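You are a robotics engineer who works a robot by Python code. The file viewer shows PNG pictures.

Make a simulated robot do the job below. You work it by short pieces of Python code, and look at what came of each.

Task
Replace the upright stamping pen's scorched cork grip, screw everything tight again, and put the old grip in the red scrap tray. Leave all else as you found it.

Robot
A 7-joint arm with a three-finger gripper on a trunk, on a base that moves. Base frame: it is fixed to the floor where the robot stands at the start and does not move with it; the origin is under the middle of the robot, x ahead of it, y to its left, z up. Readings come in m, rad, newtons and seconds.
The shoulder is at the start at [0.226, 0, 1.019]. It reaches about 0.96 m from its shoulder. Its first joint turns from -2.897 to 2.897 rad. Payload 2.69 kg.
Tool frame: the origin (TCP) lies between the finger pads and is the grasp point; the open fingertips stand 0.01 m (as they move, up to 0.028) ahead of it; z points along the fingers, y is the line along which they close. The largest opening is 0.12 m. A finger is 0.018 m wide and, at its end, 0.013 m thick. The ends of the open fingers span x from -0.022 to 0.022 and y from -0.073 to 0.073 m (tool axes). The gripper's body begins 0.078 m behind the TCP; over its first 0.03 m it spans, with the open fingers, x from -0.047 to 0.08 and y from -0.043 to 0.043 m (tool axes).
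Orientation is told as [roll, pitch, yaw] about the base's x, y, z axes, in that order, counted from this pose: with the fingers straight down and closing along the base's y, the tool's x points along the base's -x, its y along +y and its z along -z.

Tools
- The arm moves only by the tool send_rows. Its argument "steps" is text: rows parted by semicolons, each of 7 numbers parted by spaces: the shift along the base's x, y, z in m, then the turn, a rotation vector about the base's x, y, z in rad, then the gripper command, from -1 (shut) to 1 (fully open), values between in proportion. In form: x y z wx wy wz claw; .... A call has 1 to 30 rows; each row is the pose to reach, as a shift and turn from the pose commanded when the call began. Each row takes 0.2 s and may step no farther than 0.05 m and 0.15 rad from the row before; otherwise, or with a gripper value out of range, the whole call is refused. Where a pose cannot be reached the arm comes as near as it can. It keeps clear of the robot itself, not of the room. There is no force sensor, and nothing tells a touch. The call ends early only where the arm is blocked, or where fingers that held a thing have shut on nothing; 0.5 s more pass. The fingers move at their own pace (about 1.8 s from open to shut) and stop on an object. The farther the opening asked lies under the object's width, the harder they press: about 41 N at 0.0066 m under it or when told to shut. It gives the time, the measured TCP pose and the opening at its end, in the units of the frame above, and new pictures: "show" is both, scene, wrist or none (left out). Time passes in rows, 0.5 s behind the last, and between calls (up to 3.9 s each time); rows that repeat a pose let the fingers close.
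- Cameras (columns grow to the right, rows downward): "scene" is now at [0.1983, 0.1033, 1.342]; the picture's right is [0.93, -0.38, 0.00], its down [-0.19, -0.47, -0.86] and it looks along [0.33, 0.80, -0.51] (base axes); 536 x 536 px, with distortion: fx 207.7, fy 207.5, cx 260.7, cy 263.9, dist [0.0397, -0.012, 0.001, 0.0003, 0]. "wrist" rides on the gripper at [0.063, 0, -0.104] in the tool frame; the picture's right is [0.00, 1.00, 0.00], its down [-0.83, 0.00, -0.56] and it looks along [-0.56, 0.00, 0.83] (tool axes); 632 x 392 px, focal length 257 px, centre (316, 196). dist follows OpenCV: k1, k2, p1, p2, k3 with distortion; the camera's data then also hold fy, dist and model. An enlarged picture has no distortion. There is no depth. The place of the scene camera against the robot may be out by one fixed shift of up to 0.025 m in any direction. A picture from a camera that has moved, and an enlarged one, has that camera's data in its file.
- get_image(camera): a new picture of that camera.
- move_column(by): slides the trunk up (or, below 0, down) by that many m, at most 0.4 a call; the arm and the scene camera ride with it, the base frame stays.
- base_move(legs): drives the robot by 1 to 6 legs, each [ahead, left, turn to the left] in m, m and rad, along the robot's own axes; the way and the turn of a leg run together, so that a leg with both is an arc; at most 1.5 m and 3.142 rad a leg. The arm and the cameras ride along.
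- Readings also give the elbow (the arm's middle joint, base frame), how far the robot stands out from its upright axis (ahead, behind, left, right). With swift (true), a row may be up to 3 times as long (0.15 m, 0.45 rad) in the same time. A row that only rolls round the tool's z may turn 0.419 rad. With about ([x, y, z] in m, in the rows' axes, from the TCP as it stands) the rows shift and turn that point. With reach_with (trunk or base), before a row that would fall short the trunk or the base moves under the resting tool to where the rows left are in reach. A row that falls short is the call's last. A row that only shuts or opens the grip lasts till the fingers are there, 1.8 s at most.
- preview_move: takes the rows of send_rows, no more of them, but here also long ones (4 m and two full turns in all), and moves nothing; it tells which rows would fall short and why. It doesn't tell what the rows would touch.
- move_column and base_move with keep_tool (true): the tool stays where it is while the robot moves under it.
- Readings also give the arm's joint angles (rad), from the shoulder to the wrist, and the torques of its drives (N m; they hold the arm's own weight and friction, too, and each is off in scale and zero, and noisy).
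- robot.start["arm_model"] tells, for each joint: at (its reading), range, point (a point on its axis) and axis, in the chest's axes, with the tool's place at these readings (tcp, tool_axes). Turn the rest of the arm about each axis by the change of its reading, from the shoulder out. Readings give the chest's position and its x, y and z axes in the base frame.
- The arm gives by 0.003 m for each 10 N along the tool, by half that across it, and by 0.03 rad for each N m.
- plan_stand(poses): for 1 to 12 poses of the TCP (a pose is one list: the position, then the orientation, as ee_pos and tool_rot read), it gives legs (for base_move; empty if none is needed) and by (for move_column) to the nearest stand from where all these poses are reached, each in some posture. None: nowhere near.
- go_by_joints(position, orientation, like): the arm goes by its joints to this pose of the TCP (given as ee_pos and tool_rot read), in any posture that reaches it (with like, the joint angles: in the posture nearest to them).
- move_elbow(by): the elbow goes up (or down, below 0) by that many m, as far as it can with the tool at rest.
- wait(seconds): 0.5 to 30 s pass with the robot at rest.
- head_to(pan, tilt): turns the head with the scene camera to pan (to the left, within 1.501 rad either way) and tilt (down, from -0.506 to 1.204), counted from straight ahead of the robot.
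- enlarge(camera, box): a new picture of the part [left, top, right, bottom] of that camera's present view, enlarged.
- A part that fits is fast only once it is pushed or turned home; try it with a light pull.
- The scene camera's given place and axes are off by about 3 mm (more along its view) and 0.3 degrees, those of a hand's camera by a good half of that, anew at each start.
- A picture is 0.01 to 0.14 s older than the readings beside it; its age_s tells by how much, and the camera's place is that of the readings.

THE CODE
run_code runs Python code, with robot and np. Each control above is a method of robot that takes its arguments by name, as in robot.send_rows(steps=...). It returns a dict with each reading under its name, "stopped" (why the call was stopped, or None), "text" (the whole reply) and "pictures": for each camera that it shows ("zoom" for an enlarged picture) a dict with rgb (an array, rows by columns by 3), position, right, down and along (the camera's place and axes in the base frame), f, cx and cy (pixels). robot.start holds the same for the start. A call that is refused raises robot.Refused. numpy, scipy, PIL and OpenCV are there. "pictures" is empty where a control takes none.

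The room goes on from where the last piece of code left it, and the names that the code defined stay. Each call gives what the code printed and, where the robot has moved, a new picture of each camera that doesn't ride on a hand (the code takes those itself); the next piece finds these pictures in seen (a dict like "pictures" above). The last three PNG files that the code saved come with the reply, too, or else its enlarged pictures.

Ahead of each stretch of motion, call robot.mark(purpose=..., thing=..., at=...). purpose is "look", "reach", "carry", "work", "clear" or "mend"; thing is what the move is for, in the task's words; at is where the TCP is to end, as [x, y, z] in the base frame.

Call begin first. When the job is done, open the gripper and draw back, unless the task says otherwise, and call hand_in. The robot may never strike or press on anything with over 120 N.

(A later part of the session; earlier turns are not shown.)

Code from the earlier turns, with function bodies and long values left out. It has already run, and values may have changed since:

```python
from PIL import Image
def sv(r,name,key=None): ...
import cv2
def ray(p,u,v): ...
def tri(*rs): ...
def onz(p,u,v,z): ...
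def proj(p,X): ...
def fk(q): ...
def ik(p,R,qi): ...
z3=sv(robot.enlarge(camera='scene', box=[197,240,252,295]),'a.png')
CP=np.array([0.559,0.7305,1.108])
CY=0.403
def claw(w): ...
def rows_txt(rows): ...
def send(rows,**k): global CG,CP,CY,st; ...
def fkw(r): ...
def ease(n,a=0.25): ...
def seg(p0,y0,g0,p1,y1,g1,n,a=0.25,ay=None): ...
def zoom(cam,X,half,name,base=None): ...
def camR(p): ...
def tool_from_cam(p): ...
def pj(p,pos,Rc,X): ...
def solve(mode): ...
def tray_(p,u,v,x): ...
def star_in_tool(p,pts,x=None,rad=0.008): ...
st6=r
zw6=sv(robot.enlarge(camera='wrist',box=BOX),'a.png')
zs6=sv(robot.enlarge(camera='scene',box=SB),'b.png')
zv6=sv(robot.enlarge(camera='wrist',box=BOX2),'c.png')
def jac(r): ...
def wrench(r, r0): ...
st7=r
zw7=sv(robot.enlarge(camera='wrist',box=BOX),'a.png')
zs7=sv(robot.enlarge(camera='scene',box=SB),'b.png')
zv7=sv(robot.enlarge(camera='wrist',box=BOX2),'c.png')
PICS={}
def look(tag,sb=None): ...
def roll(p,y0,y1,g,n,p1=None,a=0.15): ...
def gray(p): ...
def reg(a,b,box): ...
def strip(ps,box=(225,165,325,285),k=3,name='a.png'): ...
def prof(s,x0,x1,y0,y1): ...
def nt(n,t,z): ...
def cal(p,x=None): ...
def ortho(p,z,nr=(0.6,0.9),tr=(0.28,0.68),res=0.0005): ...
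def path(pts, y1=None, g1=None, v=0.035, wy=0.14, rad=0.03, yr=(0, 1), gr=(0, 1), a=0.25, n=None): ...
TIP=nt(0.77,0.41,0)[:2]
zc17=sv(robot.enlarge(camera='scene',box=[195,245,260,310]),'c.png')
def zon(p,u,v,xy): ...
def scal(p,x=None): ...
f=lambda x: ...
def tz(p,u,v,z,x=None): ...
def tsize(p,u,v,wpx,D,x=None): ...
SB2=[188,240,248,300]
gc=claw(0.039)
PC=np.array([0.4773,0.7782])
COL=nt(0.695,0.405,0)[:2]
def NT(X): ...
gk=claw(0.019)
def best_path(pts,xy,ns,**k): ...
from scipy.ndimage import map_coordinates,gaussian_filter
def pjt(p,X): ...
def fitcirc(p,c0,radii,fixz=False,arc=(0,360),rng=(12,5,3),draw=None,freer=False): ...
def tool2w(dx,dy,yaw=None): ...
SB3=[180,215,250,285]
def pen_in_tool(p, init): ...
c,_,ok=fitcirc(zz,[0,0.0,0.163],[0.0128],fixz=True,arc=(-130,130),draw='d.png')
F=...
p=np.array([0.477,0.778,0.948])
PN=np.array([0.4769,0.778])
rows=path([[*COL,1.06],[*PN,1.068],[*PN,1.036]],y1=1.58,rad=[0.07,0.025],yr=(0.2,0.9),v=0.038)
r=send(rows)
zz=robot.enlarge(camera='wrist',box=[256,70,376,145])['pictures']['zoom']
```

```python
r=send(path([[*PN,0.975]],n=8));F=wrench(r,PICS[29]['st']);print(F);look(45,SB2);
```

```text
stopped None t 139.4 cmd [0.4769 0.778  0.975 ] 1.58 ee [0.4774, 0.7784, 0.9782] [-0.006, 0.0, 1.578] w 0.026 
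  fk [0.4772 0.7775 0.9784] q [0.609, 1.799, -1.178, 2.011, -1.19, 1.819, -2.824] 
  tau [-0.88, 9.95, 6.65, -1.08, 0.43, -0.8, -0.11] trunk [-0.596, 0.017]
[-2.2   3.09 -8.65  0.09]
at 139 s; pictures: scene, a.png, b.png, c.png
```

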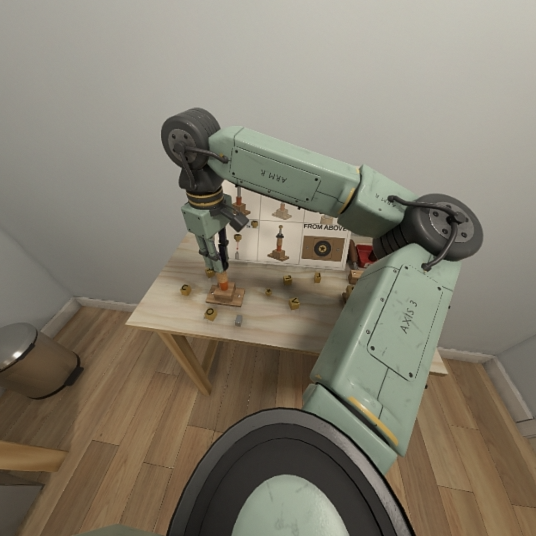

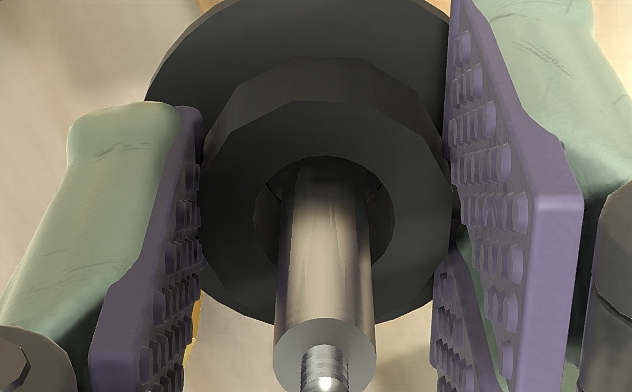

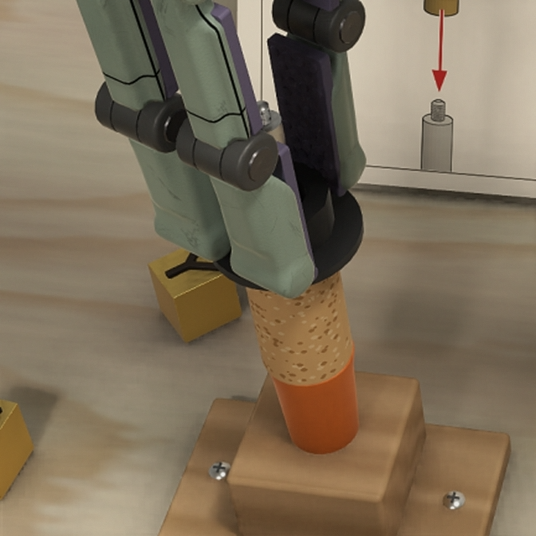

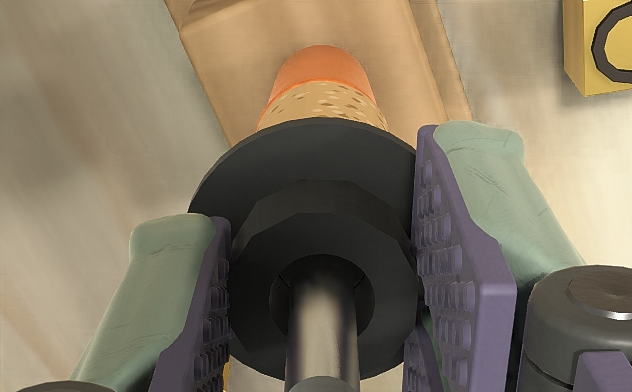

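```python
def edge_v(p,u0,u1,v0,v1):
    g=gaussian_filter(p['rgb'].astype(float)[:,u0:u1].mean(1),(0.8,0));d=np.linalg.norm(np.gradient(g,axis=0),axis=1)[v0:v1];i=d[1:-1].argmax()+1
    return round(v0+i+0.5*(d[i-1]-d[i+1])/(d[i-1]-2*d[i]+d[i+1]),1)
robot.mark(purpose='work',thing="pen's black collar (screw tight)",at=[*PC,0.9745])
r=send(roll(CP,CY,-4.18,-1,18,p1=[*PC,0.9745]));print(wrench(r,PICS[28]['st']));look(46,SB2)
r=send([(np.array([*PC,0.9795]),CY,-1)]);print(wrench(r,PICS[28]['st']));look(47,SB2)
for k in (21,23,25,27,45,46,47): print(k,'shoulder',edge_v(PICS[k]['w'],320,332,305,350 if k<25 else 340),'hub',edge_v(PICS[k]['w'],310,345,90,112))
```

```text
stopped None t 143.2 cmd [0.4773 0.7782 0.9745] -4.18 ee [0.4772, 0.7776, 0.977] [-0.003, 0.001, 2.111] w 0.026 
  fk [0.4775 0.778  0.977 ] q [0.684, 1.997, -1.292, 2.012, -1.07, 1.623, 2.836] 
  tau [-0.07, 8.64, 6.77, -2.3, -0.11, -0.37, 0.04] trunk [-0.596, 0.017]
[-0.53  1.91 -8.37 -0.12]
stopped None t 143.7 cmd [0.4773 0.7782 0.9795] -4.18 ee [0.4772, 0.7776, 0.977] [-0.001, 0.003, 2.111] w 0.026 
  fk [0.4774 0.7786 0.9769] q [0.682, 2.0, -1.292, 2.011, -1.068, 1.623, 2.838] 
  tau [-0.23, 11.0, 11.61, -4.99, 0.22, -0.59, -0.04] trunk [-0.596, 0.017]
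[-1.63  2.41  6.2  -0.06]
21 shoulder 344.2 hub 97.5
23 shoulder 337.2 hub 98.5
25 shoulder 332.1 hub 103.6
27 shoulder 323.6 hub 100.6
45 shoulder 317.6 hub 101.0
46 shoulder 326.1 hub 101.9
47 shoulder 325.2 hub 101.9
at 144 s; pictures: scene, a.png, b.png, c.png
```

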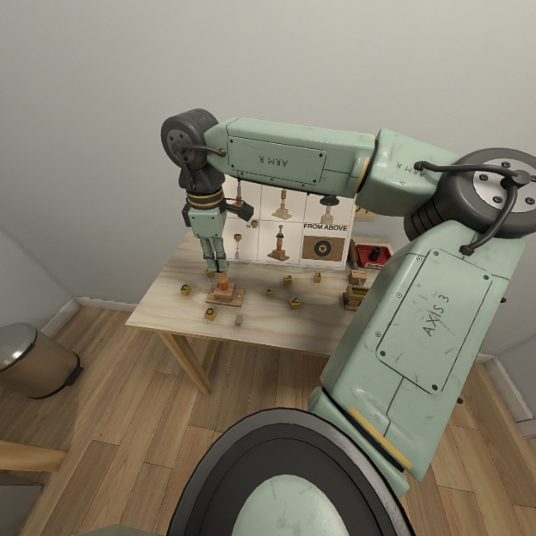

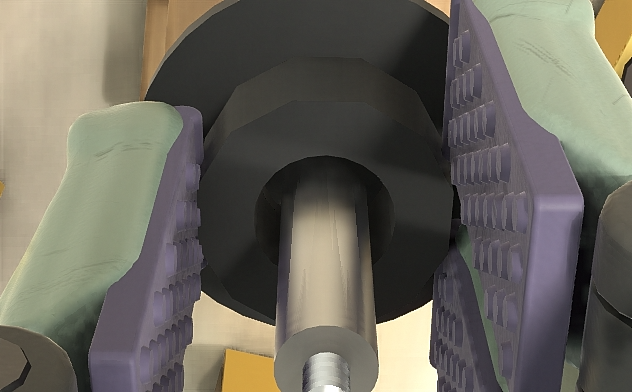

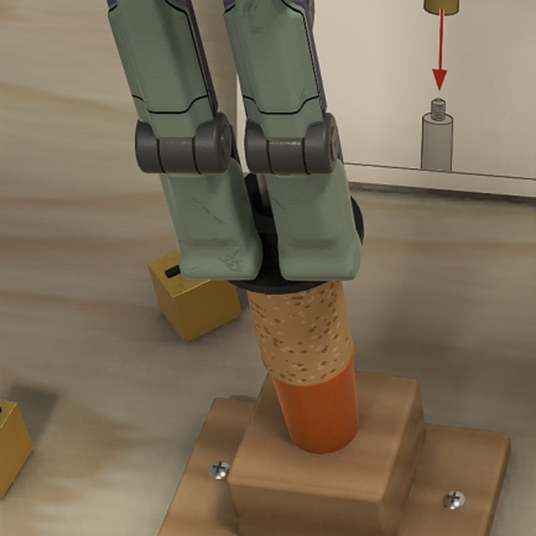

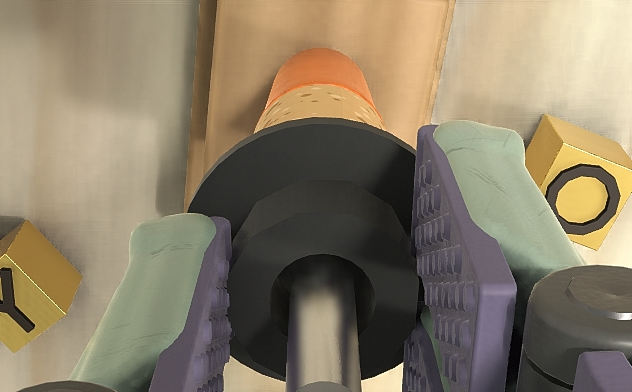

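```python
zc=0.977
for k in range(2):
    p=np.array([*PC,zc])
    robot.mark(purpose='work',thing="pen's black collar (screw tight)",at=[*PC,zc-0.0017])
    r=send([(p,CY,-1),(p,CY,gc)]+roll(p,CY,1.58,gc,17)); look(48+2*k,SB2)
    r=send([(p,CY,-1)]+roll(p,CY,-4.18,-1,17,p1=[*PC,zc-0.0017])); F=wrench(r,PICS[28]['st']);print('F',F); d=look(49+2*k,SB2)
    print('shoulder',edge_v(d['w'],320,332,305,352),'hub',edge_v(d['w'],310,345,90,112))
    zc-=0.001
    if abs(F[3])>0.3 or r['stopped']: break
```

```text
stopped None t 148.1 cmd [0.4773 0.7782 0.977 ] 1.58 ee [0.4761, 0.778, 0.9767] [0.004, 0.001, 1.584] w 0.0389 
  fk [0.4773 0.7791 0.9771] q [0.621, 1.826, -1.197, 2.007, -1.169, 1.785, -2.841] 
  tau [0.47, 10.52, 10.14, -2.81, 0.07, 0.14, -0.04] trunk [-0.596, 0.017]
stopped None t 152.7 cmd [0.4773 0.7782 0.9753] -4.18 ee [0.4774, 0.778, 0.9753] [0.001, -0.004, 2.103] w 0.0259 
  fk [0.4775 0.7792 0.9751] q [0.689, 2.005, -1.3, 2.012, -1.061, 1.606, 2.836] 
  tau [1.94, 9.99, 8.9, -3.68, 0.0, 0.53, -0.06] trunk [-0.596, 0.017]
F [ 0.44 -2.2   0.24 -0.04]
shoulder 331.6 hub 94.5
stopped None t 157.2 cmd [0.4773 0.7782 0.976 ] 1.58 ee [0.478, 0.7792, 0.9762] [0.003, -0.002, 1.581] w 0.0387 
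  fk [0.4777 0.7787 0.9756] q [0.602, 1.772, -1.169, 2.011, -1.203, 1.833, -2.817] 
  tau [0.59, 11.38, 9.81, -2.51, 0.11, 0.1, 0.04] trunk [-0.596, 0.017]
stopped None t 162.2 cmd [0.4773 0.7782 0.9743] -4.18 ee [0.4769, 0.7798, 0.9741] [0.003, -0.003, 2.105] w 0.0258 
  fk [0.4778 0.7788 0.9733] q [0.689, 2.009, -1.306, 2.014, -1.061, 1.602, 2.834] 
  tau [0.94, 10.99, 11.89, -5.19, 0.01, 0.16, -0.06] trunk [-0.596, 0.017]
F [-0.14 -0.42  7.99 -0.03]
shoulder 342.1 hub 95.5
at 162 s; pictures: scene, a.png, b.png, c.png
```

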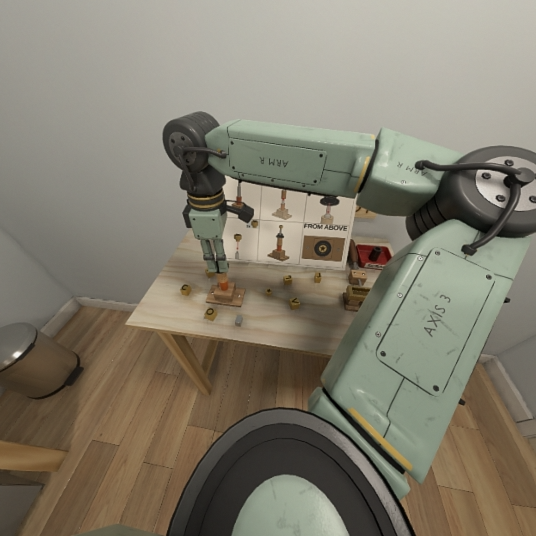

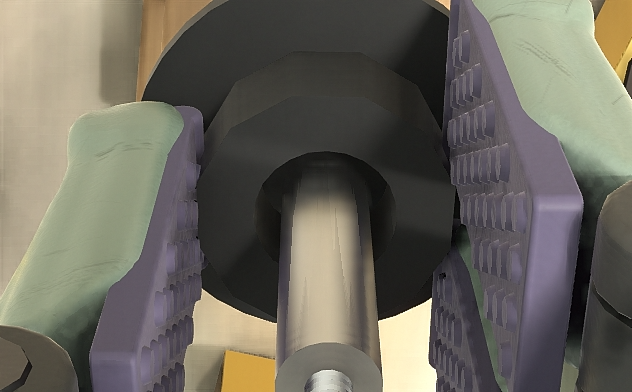

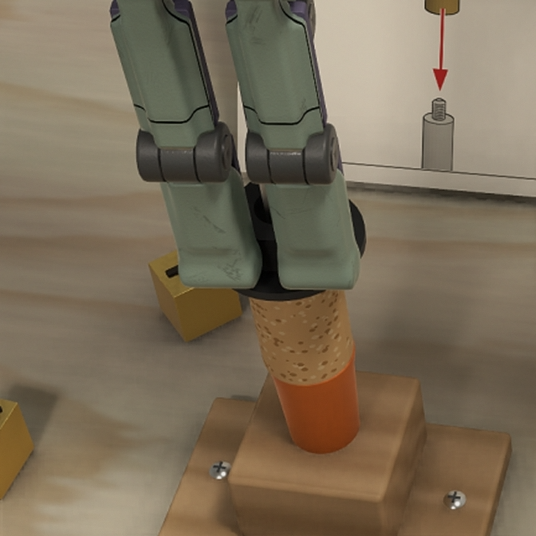

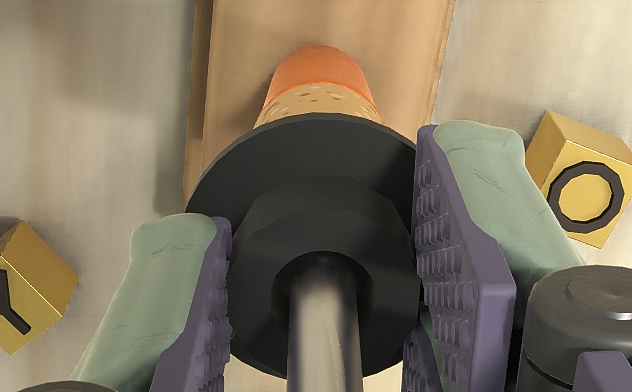

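```python
p=np.array([*PC,0.9742])
robot.mark(purpose='work',thing="pen's black collar (screw tight)",at=[*PC,0.9735])
r=send([(p,CY,-1),(p,CY,gc)]+roll(p,CY,1.58,gc,17)); look(52,SB2)
def towin(s,ref):
    k=ref['f']/s['f'];M=np.array([[k,0,ref['cx']-k*s['cx']],[0,k,ref['cy']-k*s['cy']]])
    return dict(ref,rgb=cv2.warpAffine(s['rgb'],M,(536,536),flags=cv2.INTER_CUBIC))
ref=PICS[52]['s'];out=[]
for nm,s in (('orig',z3),('orig17',zc17),('now',ref),('23',PICS[23]['s']),('27',PICS[27]['s']),('45',PICS[45]['s']),('48',PICS[48]['s']),('50',PICS[50]['s'])):
    s=towin(s,ref);d=reg(ref,s,(235,395,440,470))
    im=cv2.warpAffine(s['rgb'],np.array([[1,0,-d[0]],[0,1,-d[1]]],float),(536,536),flags=cv2.INTER_CUBIC)
    g=im.astype(float).mean(2)
    dark=((g[195:290,368:372].mean(1)[:,None]-g[195:290,354:362])/(g[195:290,368:372].mean(1)[:,None]-30)).clip(0,1)
    print(nm,d,'flange lower edge',240+dark[45:].sum(0).mean())
    out.append(cv2.resize(im[170:320,250:390],None,fx=2.5,fy=2.5,interpolation=cv2.INTER_CUBIC))
im=np.vstack([np.hstack(out[:4]),np.hstack(out[4:])]);im=np.clip(im*1.4,0,255).astype(np.uint8);im[::25,::3]=(0,255,255);Image.fromarray(im).save('c.png')
```

```text
stopped None t 167.3 cmd [0.4773 0.7782 0.9742] 1.58 ee [0.477, 0.7795, 0.9744] [0.0, -0.005, 1.583] w 0.0385 
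  fk [0.4776 0.7786 0.974 ] q [0.609, 1.78, -1.176, 2.016, -1.201, 1.819, -2.822] 
  tau [0.91, 10.74, 9.68, -1.93, 0.04, -0.02, 0.01] trunk [-0.596, 0.017]
orig [-2.5759  0.9317] flange lower edge 260.9484519014372
orig17 [-0.2046  0.7185] flange lower edge 262.16458948966425
now [0.0103 0.0508] flange lower edge 261.2980328843373
23 [-0.7779  2.1876] flange lower edge 258.29770937153586
27 [0.2946 1.3759] flange lower edge 250.07877886019944
45 [-0.7872  0.3499] flange lower edge 248.62297954139157
48 [ 0.0587 -0.2479] flange lower edge 252.71531002254298
50 [-0.0118  0.3838] flange lower edge 257.03245455593077
at 167 s; pictures: scene, a.png, b.png, c.png
```

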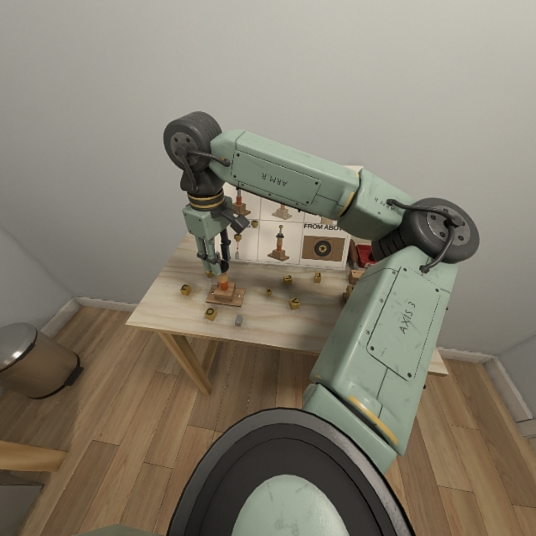

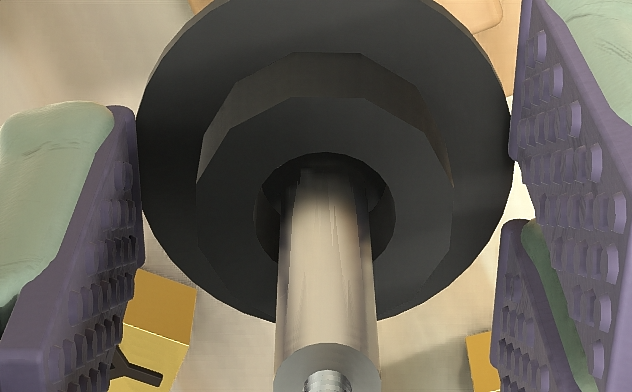

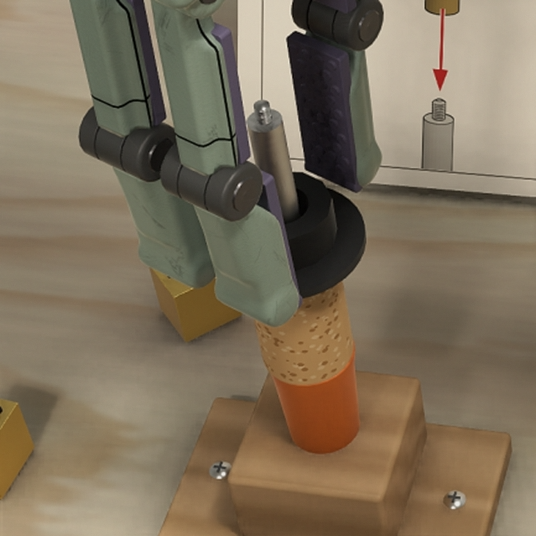

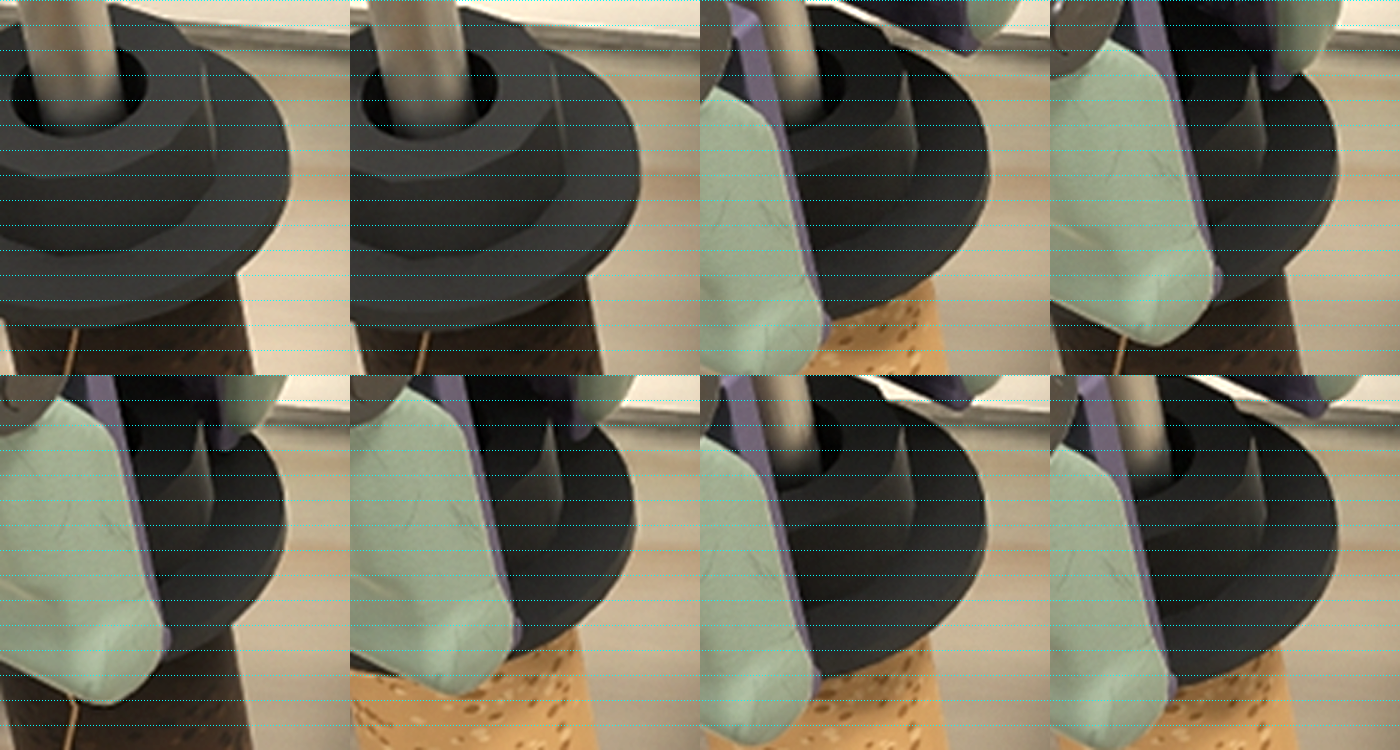

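```python
p2=np.array([*PC,0.9732])
r=send([(p,CY,-1)]+roll(p,CY,1.58-1.45,-1,7,p1=p2,a=0.3));print(wrench(r,PICS[32]['st']));look(53,SB2)
for k in range(4):
    if r['joint torques'][6]>0.15: break
    r=send([(p2,CY-0.12,-1)]);look(54+k,SB2)
```

```text
stopped None t 169.9 cmd [0.4773 0.7782 0.9732] 0.13 ee [0.4771, 0.778, 0.9737] [0.001, 0.0, 0.124] w 0.0255 
  fk [0.4773 0.7775 0.9728] q [0.67, 1.939, -1.271, 2.018, -1.107, 1.662, -1.436] 
  tau [1.25, 10.15, 8.28, -2.6, 0.08, -0.1, -0.03] trunk [-0.596, 0.017]
[ 0.24 -0.1  -3.93 -0.06]
stopped None t 170.4 cmd [0.4773 0.7782 0.9732] 0.01 ee [0.4771, 0.7779, 0.9737] [0.0, 0.001, 0.011] w 0.0255 
  fk [0.4769 0.7778 0.9735] q [0.675, 1.958, -1.279, 2.018, -1.096, 1.646, -1.328] 
  tau [1.44, 9.94, 8.32, -2.52, 0.18, -0.1, 0.12] trunk [-0.596, 0.017]
stopped None t 171.0 cmd [0.4773 0.7782 0.9732] -0.11 ee [0.4771, 0.7779, 0.9736] [0.002, 0.001, -0.109] w 0.0255 
  fk [0.4771 0.7776 0.9734] q [0.665, 1.925, -1.262, 2.019, -1.117, 1.676, -1.194] 
  tau [1.34, 10.07, 8.35, -2.29, 0.29, -0.09, 0.25] trunk [-0.596, 0.017]
at 171 s; pictures: scene, a.png, b.png, c.png
```

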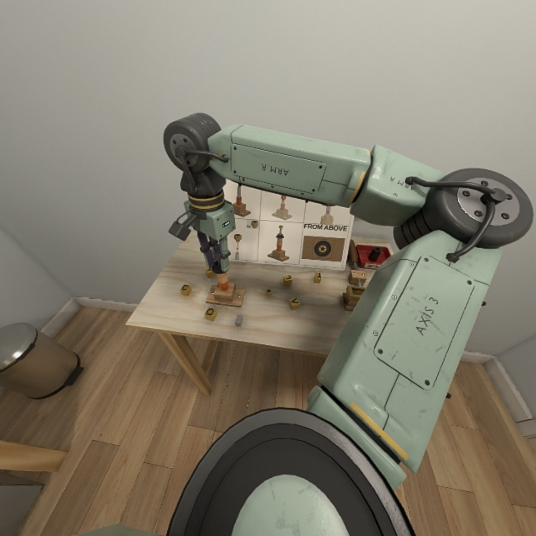

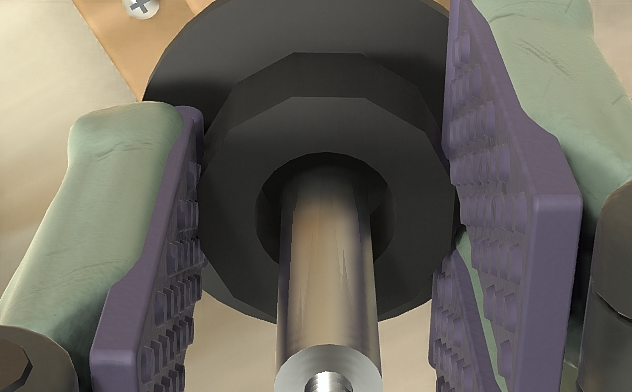

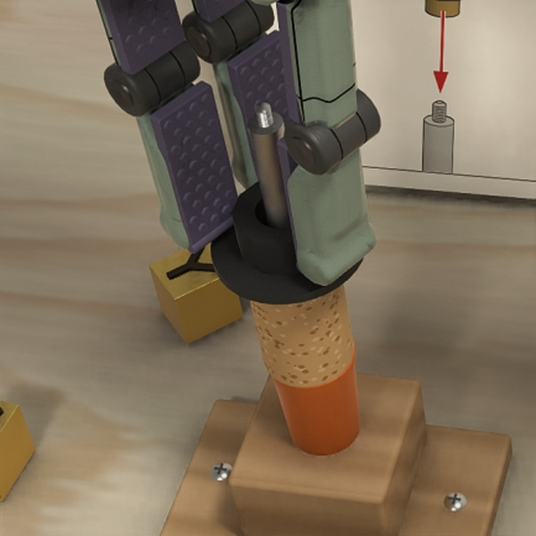

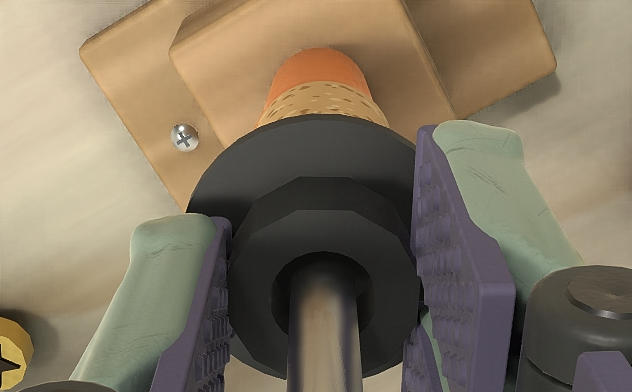

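```python
def poly_angle(p,c0,Rr,arc=(-75,75)):
    # angle of a 12-sided outline in the tool frame, by summed edge strength
    g=gaussian_filter(np.log(p['rgb'].astype(float).mean(2)+5),1.0);gy,gx=np.gradient(g);M=np.hypot(gx,gy);M=np.minimum(M,np.percentile(M,92))
    an=np.radians(np.linspace(*arc,240))
    def sc(x):
        rr=x[3]*np.cos(np.pi/12)/np.cos((an-x[2]+np.pi/12)%(np.pi/6)-np.pi/12)
        P=pjt(p,np.c_[x[0]+rr*np.cos(an),x[1]+rr*np.sin(an),np.full(len(an),c0[2])]);return -map_coordinates(M,[P[:,1],P[:,0]],order=1).mean()
    from scipy.optimize import differential_evolution as de
    s=de(sc,[(c0[0]-.001,c0[0]+.001),(c0[1]-.0005,c0[1]+.0005),(-.27,.27),(Rr-.0003,Rr+.0003)],seed=0,tol=1e-4)
    return round(np.degrees(s.x[2]),1),(s.x[[0,1,3]]*1000).round(2)
for k in (21,22,23,51,53,54,55): print(k,poly_angle(PICS[k]['w'],[-0.0002,0.0005,0.017],0.0133))
r=send([(p2,CY-0.12,-1)]);d=look(56,SB2);print(poly_angle(d['w'],[-0.0002,0.0005,0.017],0.0133))
```

```text
21 (np.float64(0.8), array([-0.14,  0.48, 13.39]))
22 (np.float64(0.9), array([-0.09,  0.47, 13.35]))
23 (np.float64(1.2), array([-0.29,  0.46, 13.46]))
51 (np.float64(1.0), array([ 0.07,  0.45, 13.37]))
53 (np.float64(1.2), array([-0.01,  0.5 , 13.35]))
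54 (np.float64(1.1), array([-0.06,  0.47, 13.38]))
55 (np.float64(1.1), array([-0.06,  0.45, 13.4 ]))
stopped None t 171.5 cmd [0.4773 0.7782 0.9732] -0.23 ee [0.4769, 0.7779, 0.9736] [0.002, 0.002, -0.222] w 0.0255 
  fk [0.4771 0.7779 0.9734] q [0.67, 1.943, -1.271, 2.019, -1.107, 1.66, -1.089] 
  tau [1.09, 10.5, 9.09, -3.48, 0.17, -0.07, 0.44] trunk [-0.596, 0.017]
(np.float64(0.1), array([-0.14,  0.48, 13.38]))
at 172 s; pictures: scene, a.png, b.png, c.png
```

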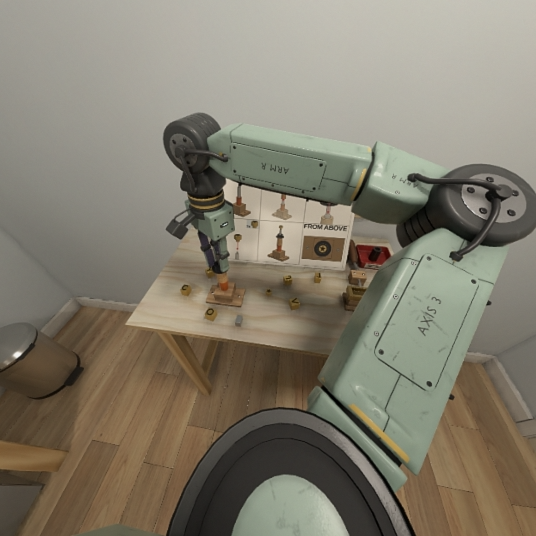

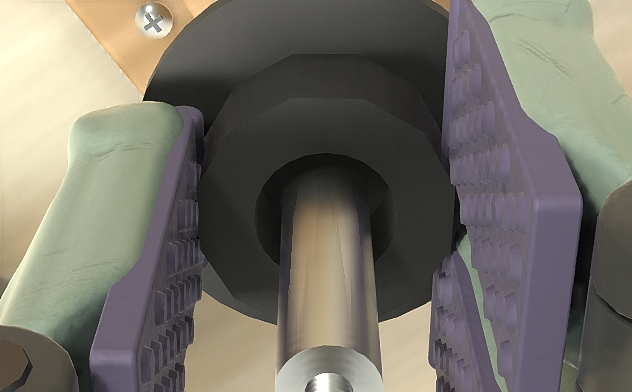

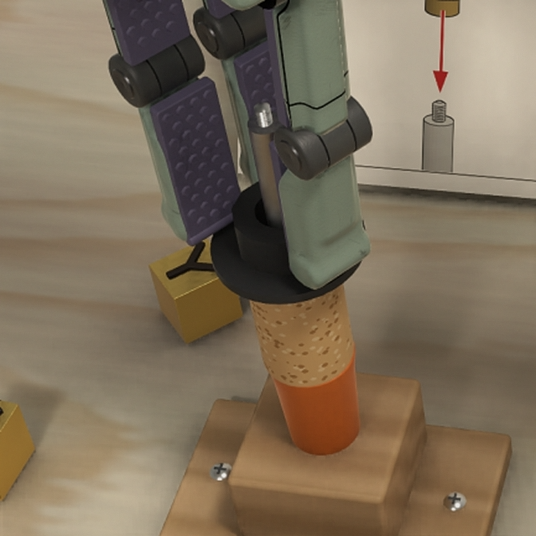

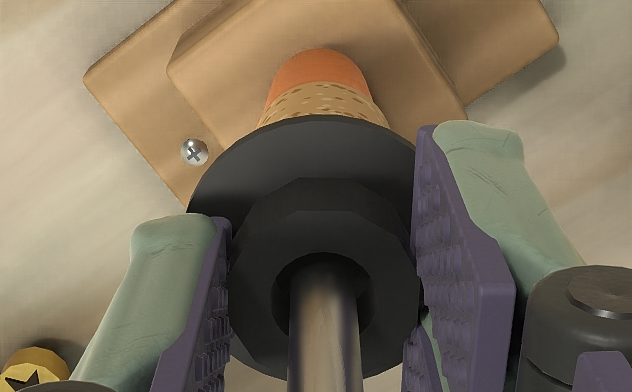

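```python
r=send([(p2,CY-0.07,-1)]);d=look(57,SB2);print(poly_angle(d['w'],[-0.0002,0.0005,0.017],0.0133))
```

```text
stopped None t 172.0 cmd [0.4773 0.7782 0.9732] -0.3 ee [0.4767, 0.7779, 0.9736] [0.002, 0.001, -0.285] w 0.0255 
  fk [0.4768 0.7781 0.9733] q [0.674, 1.951, -1.276, 2.019, -1.1, 1.649, -1.031] 
  tau [1.52, 10.52, 9.19, -3.84, 0.17, -0.01, 0.56] trunk [-0.596, 0.017]
(np.float64(-0.9), array([-0.42,  0.5 , 13.43]))
at 172 s; pictures: scene, a.png, b.png, c.png
```

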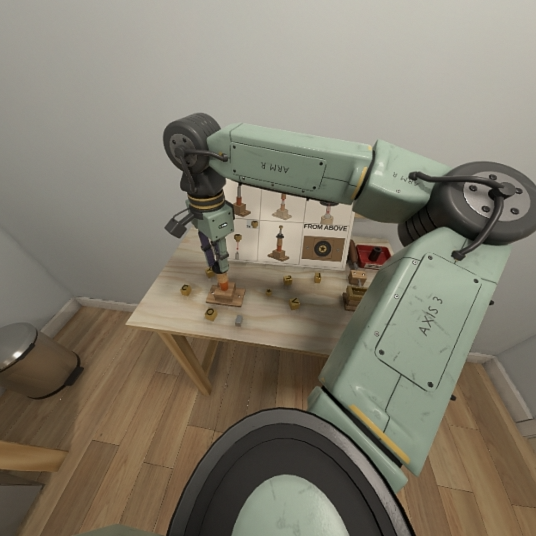

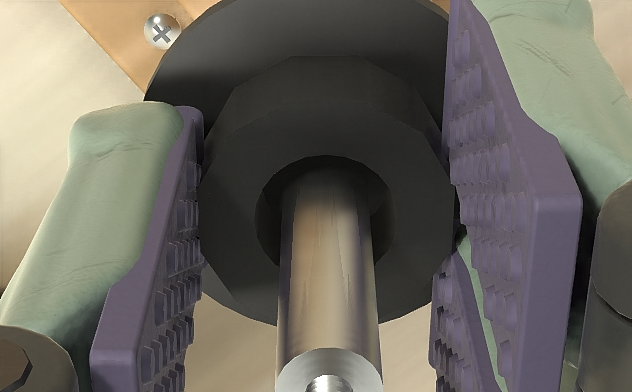

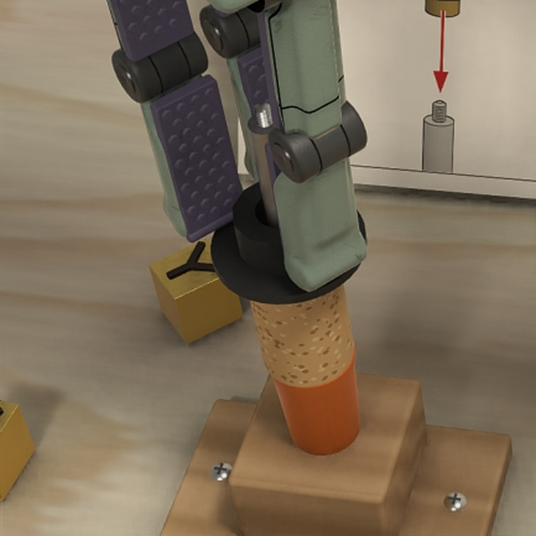

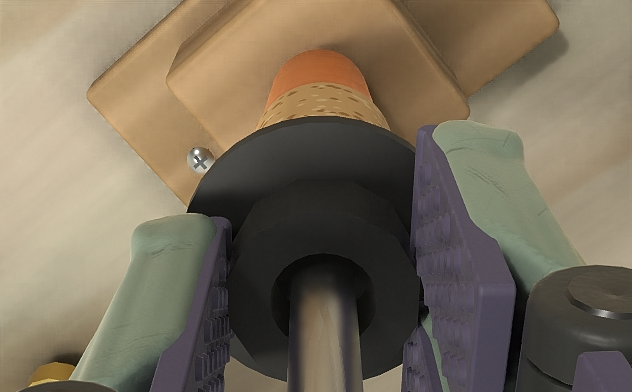

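```python
robot.mark(purpose='clear',thing="pen's black collar",at=list(p2))
r=send([(p2,CY,claw(0.04))]);d=look(58,SB2);print(poly_angle(d['w'],[-0.0002,0.0005,0.017],0.0133))
robot.mark(purpose='reach',thing="pen's brass stamp tip",at=[*TIP,0.856])
TG=TIP+[-0.0005,0.0005]
rows=best_path([[*PC,1.055],[*TG,1.04],[*TG,0.856]],PC,range(15,18),y1=0.55,g1=claw(0.036),rad=[0.025,0.06],yr=(0.2,0.8),gr=(0.3,0.7),a=0.3)
r=send(rows);look(59,[195,240,295,340]);
```

```text
stopped None t 172.8 cmd [0.4773 0.7782 0.9732] -0.3 ee [0.4768, 0.7778, 0.9736] [0.001, 0.0, -0.302] w 0.0393 
  fk [0.4771 0.7775 0.9733] q [0.675, 1.955, -1.278, 2.019, -1.098, 1.648, -1.014] 
  tau [1.02, 10.48, 9.74, -3.56, 0.1, -0.01, 0.04] trunk [-0.596, 0.017]
(np.float64(-1.4), array([-0.17,  0.55, 13.34]))
straight to 1.0336644343640335 15
stopped None t 176.1 cmd [0.547  0.6796 0.856 ] 0.55 ee [0.5472, 0.6783, 0.8565] [-0.002, 0.002, 0.546] w 0.0368 
  fk [0.5478 0.6787 0.8559] q [0.967, 1.709, -1.433, 2.169, -1.379, 1.609, -2.07] 
  tau [0.54, 10.45, 9.88, -0.7, 0.02, -0.07, 0.02] trunk [-0.596, 0.017]
at 176 s; pictures: scene, a.png, b.png, c.png
```

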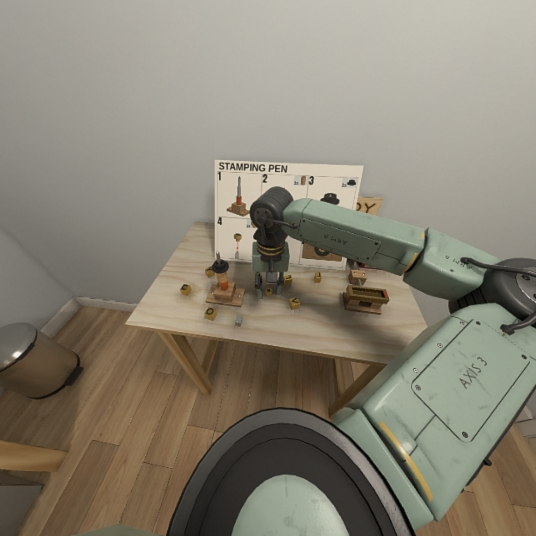

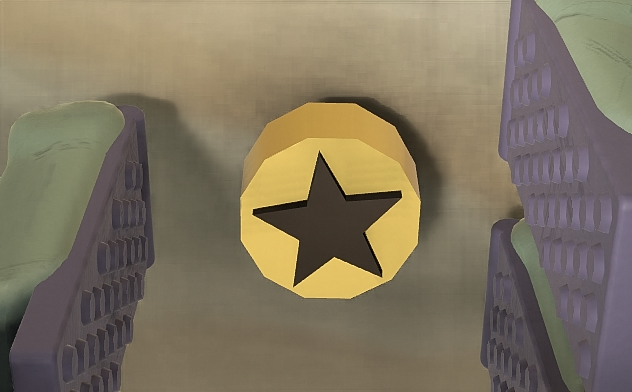

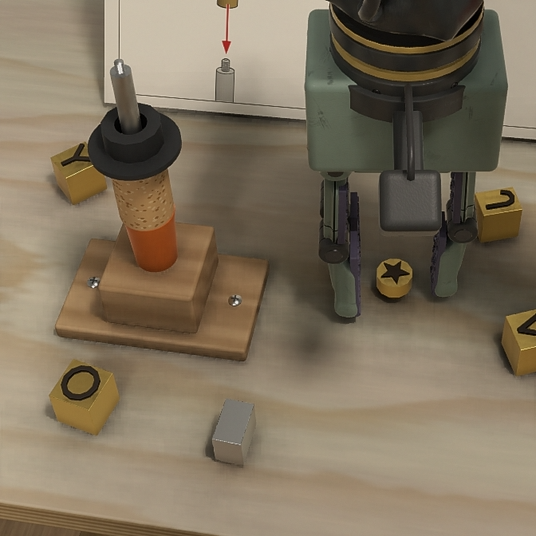

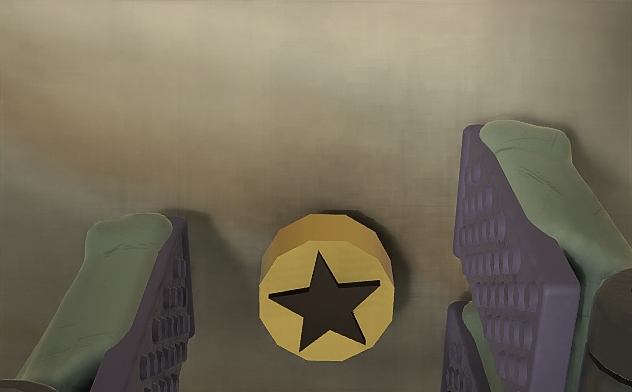

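```python
r=send([(CP,CY,-1)]);look(60)
PT=np.array([0.4770,0.7779])
robot.mark(purpose='carry',thing="pen's brass stamp tip onto the stud",at=[*PT,1.024])
rows=path([[*TG,1.055],[*PT,1.062],[*PT,1.0315]],y1=-0.2,rad=[0.07,0.025],yr=(0.2,0.85),v=0.036)
r=send(rows);look(61)
from scipy.optimize import minimize
def fitstar(p,z=0.015):
    # star outline in the tool frame at a given depth: centre and angle
    g=gaussian_filter(np.log(p['rgb'][...,0].astype(float)+10),1.0)
    def V(x,k=1):
        an=x[2]+np.arange(10)*np.pi/5;rr=np.tile([0.008,0.0034],5)*k
        return np.c_[x[0]*1e-3+rr*np.cos(an),x[1]*1e-3+rr*np.sin(an),np.full(10,z)]
    t=np.linspace(.1,.9,9)[:,None,None]
    def sc(x):
        A=pjt(p,V(x));B=np.roll(A,-1,0);D=B-A;Nn=np.c_[D[:,1],-D[:,0]]/np.linalg.norm(D,axis=1)[:,None]
        if (Nn*((A+B)/2-A.mean(0))).sum()<0:Nn=-Nn
        P=A+t*D;f=lambda Q:map_coordinates(g,[Q[...,1].ravel(),Q[...,0].ravel()],order=1).mean()
        return sum(f(P-k*Nn)-f(P+k*Nn) for k in (1.5,3,5))
    s=min((minimize(sc,[x0,0.6,a],method='Nelder-Mead',options=dict(initial_simplex=np.array([x0,0.6,a])+np.vstack([np.zeros(3),np.diag([.4,.4,.1])]))) for a in np.radians(np.arange(-36,36,12)) for x0 in (0,1)),key=lambda s:s.fun)
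    return np.array([s.x[0],s.x[1],(np.degrees(s.x[2])+36)%72-36]).round(2)
PICS[6]=dict(w=zw6,v=zv6,s=zs6,st=st6);PICS[7]=dict(w=zw7,v=zv7,s=zs7,st=st7)
def align(k):
    d=PICS[k];zf=(fkw(d['st'])[0][2]+d['st']['ee_pos'][2])/2
    c,_,ok=fitcirc(d['v'],[-0.0005,0.0007,0.053+zf-0.996],[0.021],fixz=True,arc=(-115,75))
    s=fitstar(d['w']);print(k,round(zf,4),'flange',c.round(2),ok,'star',s,'diff',(c[:2]-s[:2]).round(2),'rot',d['st']['tool_rot'])
for k in (6,7,8,10,12,14,16,61): align(k)
```

```text
stopped None t 177.3 cmd [0.547  0.6796 0.856 ] 0.55 ee [0.5469, 0.6785, 0.8563] [-0.002, 0.002, 0.546] w 0.0184 
  fk [0.548  0.6789 0.8555] q [0.967, 1.707, -1.433, 2.169, -1.381, 1.609, -2.07] 
  tau [0.98, 10.8, 10.19, -0.93, 0.08, 0.06, -0.03] trunk [-0.596, 0.017]
stopped None t 180.2 cmd [0.477  0.7779 1.0315] -0.2 ee [0.477, 0.7779, 1.0309] [-0.001, 0.004, -0.2] w 0.0184 
  fk [0.4774 0.7763 1.0312] q [0.648, 1.972, -1.161, 1.918, -1.037, 1.782, -1.124] 
  tau [1.38, 10.52, 9.56, -3.6, 0.11, 0.06, -0.09] trunk [-0.596, 0.017]
6 1.0203 flange [-1.12  0.68 77.28] 0.67 star [ 0.26  0.62 -2.49] diff [-1.38  0.06] rot [0.0, 0.005, 2.244]
7 1.0207 flange [-0.38  0.81 77.69] 0.62 star [ 0.37  0.61 -1.81] diff [-0.75  0.2 ] rot [-0.004, 0.0, 1.2]
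8 1.0209 flange [-0.47  0.81 77.92] 0.61 star [ 0.37  0.61 -1.84] diff [-0.84  0.2 ] rot [-0.004, 0.0, 1.2]
10 1.0222 flange [-0.09  0.84 79.16] 0.68 star [  1.     0.67 -13.59] diff [-1.09  0.17] rot [-0.005, -0.001, 1.198]
12 1.0226 flange [-0.48  0.9  79.59] 0.6 star [  0.7    0.65 -24.84] diff [-1.18  0.25] rot [-0.005, -0.001, 1.196]
14 1.0231 flange [-0.43  0.9  80.06] 0.64 star [ 0.73  0.57 35.13] diff [-1.16  0.33] rot [-0.006, 0.001, 1.576]
16 1.028 flange [-0.43 -0.03 84.96] 0.74 star [ 1.26  0.55 -7.96] diff [-1.69 -0.58] rot [0.002, -0.004, 1.586]
61 1.031 flange [-0.41  0.95 88.04] 0.85 star [-0.18  0.57 -7.2 ] diff [-0.23  0.38] rot [-0.001, 0.004, -0.2]
at 180 s; pictures: scene, a.png, b.png, c.png
```

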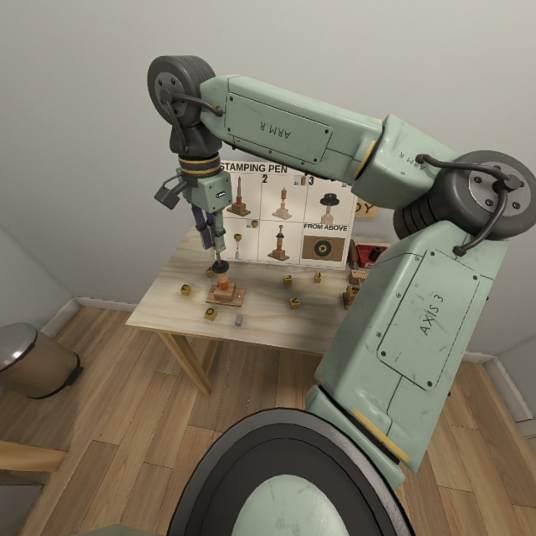

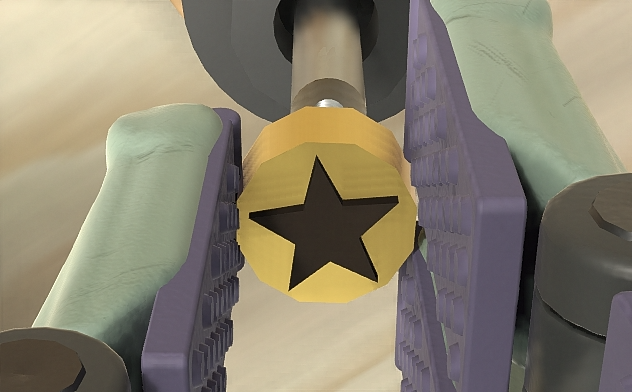

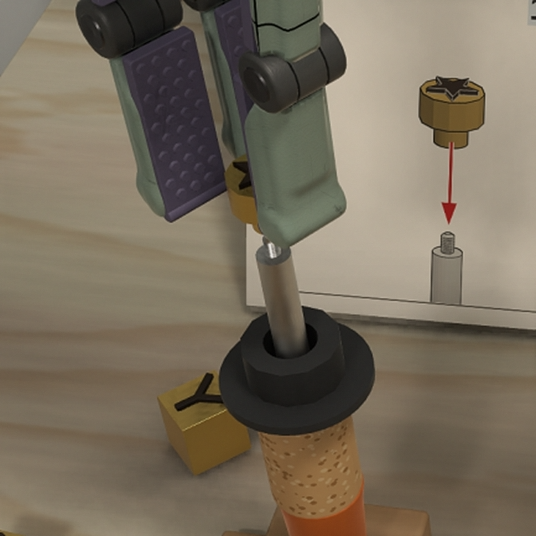

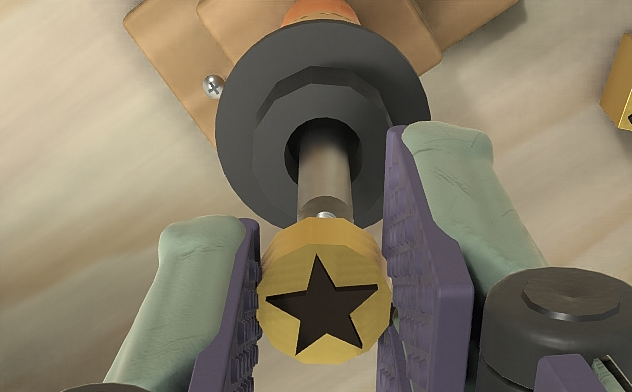

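```python
PT2=PT+tool2w(0.0006,0.0002);print(PT2)
r=send([(np.array([*PT2,z_]),CY,-1) for z_ in (1.0295,1.027,1.024,1.0215)]);print(wrench(r,PICS[61]['st']));look(62);align(62)
```

```text
[0.4765 0.7782]
stopped None t 181.2 cmd [0.4765 0.7782 1.0215] -0.2 ee [0.4765, 0.7781, 1.0257] [0.001, 0.004, -0.197] w 0.0184 
  fk [0.4765 0.7775 1.0243] q [0.646, 1.965, -1.173, 1.93, -1.047, 1.77, -1.121] 
  tau [0.63, 8.97, 6.1, -2.92, -0.32, -0.12, 0.04] trunk [-0.596, 0.017]
[ 1.21  1.63 -9.55 -0.12]
62 1.025 flange [-1.79  0.5  82.02] 0.83 star [-0.08  0.59 -7.26] diff [-1.71 -0.09] rot [0.001, 0.004, -0.197]
at 181 s; pictures: scene, a.png, b.png, c.png
```

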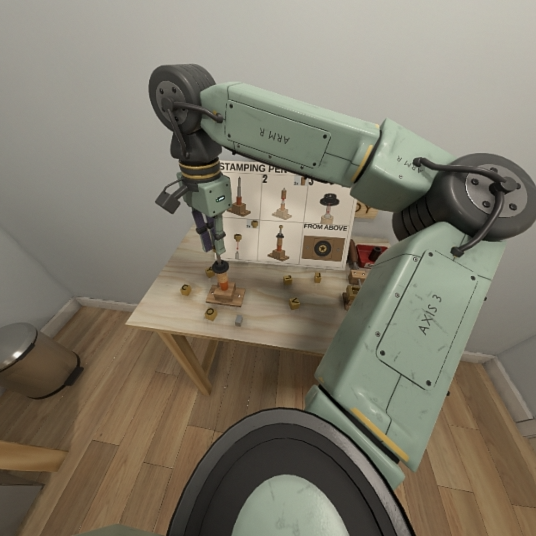

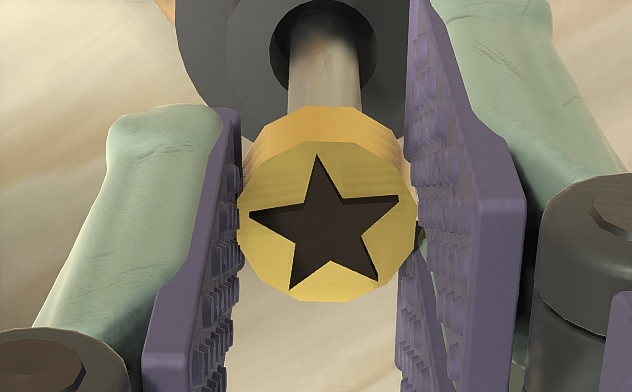

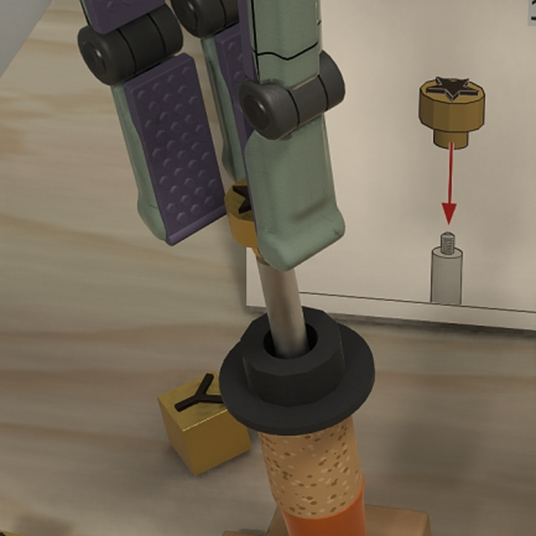

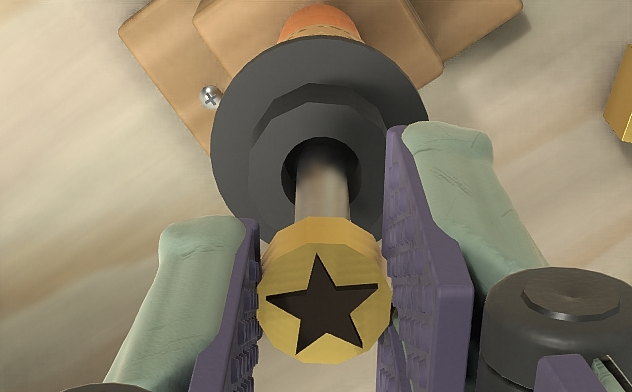

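```python
robot.mark(purpose='work',thing="pen's brass stamp tip (screw tight)",at=[*PT,1.0215])
r=send(roll(CP,CY,-4.18,-1,13,p1=[*PT,1.0215],a=0.2));print(wrench(r,PICS[15]['st']));look(63);align(63)
r=send([(np.array([*PT,1.0265]),CY,-1)]);print(wrench(r,PICS[15]['st']));look(64);align(64)
print(reg(PICS[63]['v'],PICS[64]['v'],(230,15,400,115)))
```

```text
stopped None t 184.3 cmd [0.477  0.7779 1.0215] -4.18 ee [0.4777, 0.7779, 1.023] [-0.005, 0.0, 2.109] w 0.0181 
  fk [0.4775 0.7767 1.0235] q [0.688, 2.058, -1.222, 1.936, -0.995, 1.686, 2.806] 
  tau [0.33, 8.92, 7.21, -2.25, 1.13, -0.12, 0.03] trunk [-0.596, 0.017]
[-4.21 -0.72 -6.86 -0.06]
63 1.0233 flange [-1.34  0.99 80.26] 0.55 star [ 0.05  0.56 -7.86] diff [-1.39  0.43] rot [-0.005, 0.0, 2.109]
stopped None t 184.8 cmd [0.477  0.7779 1.0265] -4.18 ee [0.4778, 0.778, 1.0231] [0.001, 0.002, 2.101] w 0.0181 
  fk [0.4774 0.7777 1.0248] q [0.686, 2.061, -1.225, 1.929, -0.988, 1.689, 2.81] 
  tau [-0.46, 11.11, 12.1, -6.27, 0.37, -0.39, -0.1] trunk [-0.596, 0.017]
[-1.57  1.62  8.29  0.08]
64 1.0239 flange [-1.35  0.45 80.93] 0.65 star [ 0.07  0.61 -7.92] diff [-1.42 -0.16] rot [0.001, 0.002, 2.101]
[-2.4833  0.4629]
at 185 s; pictures: scene, a.png, b.png, c.png
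```

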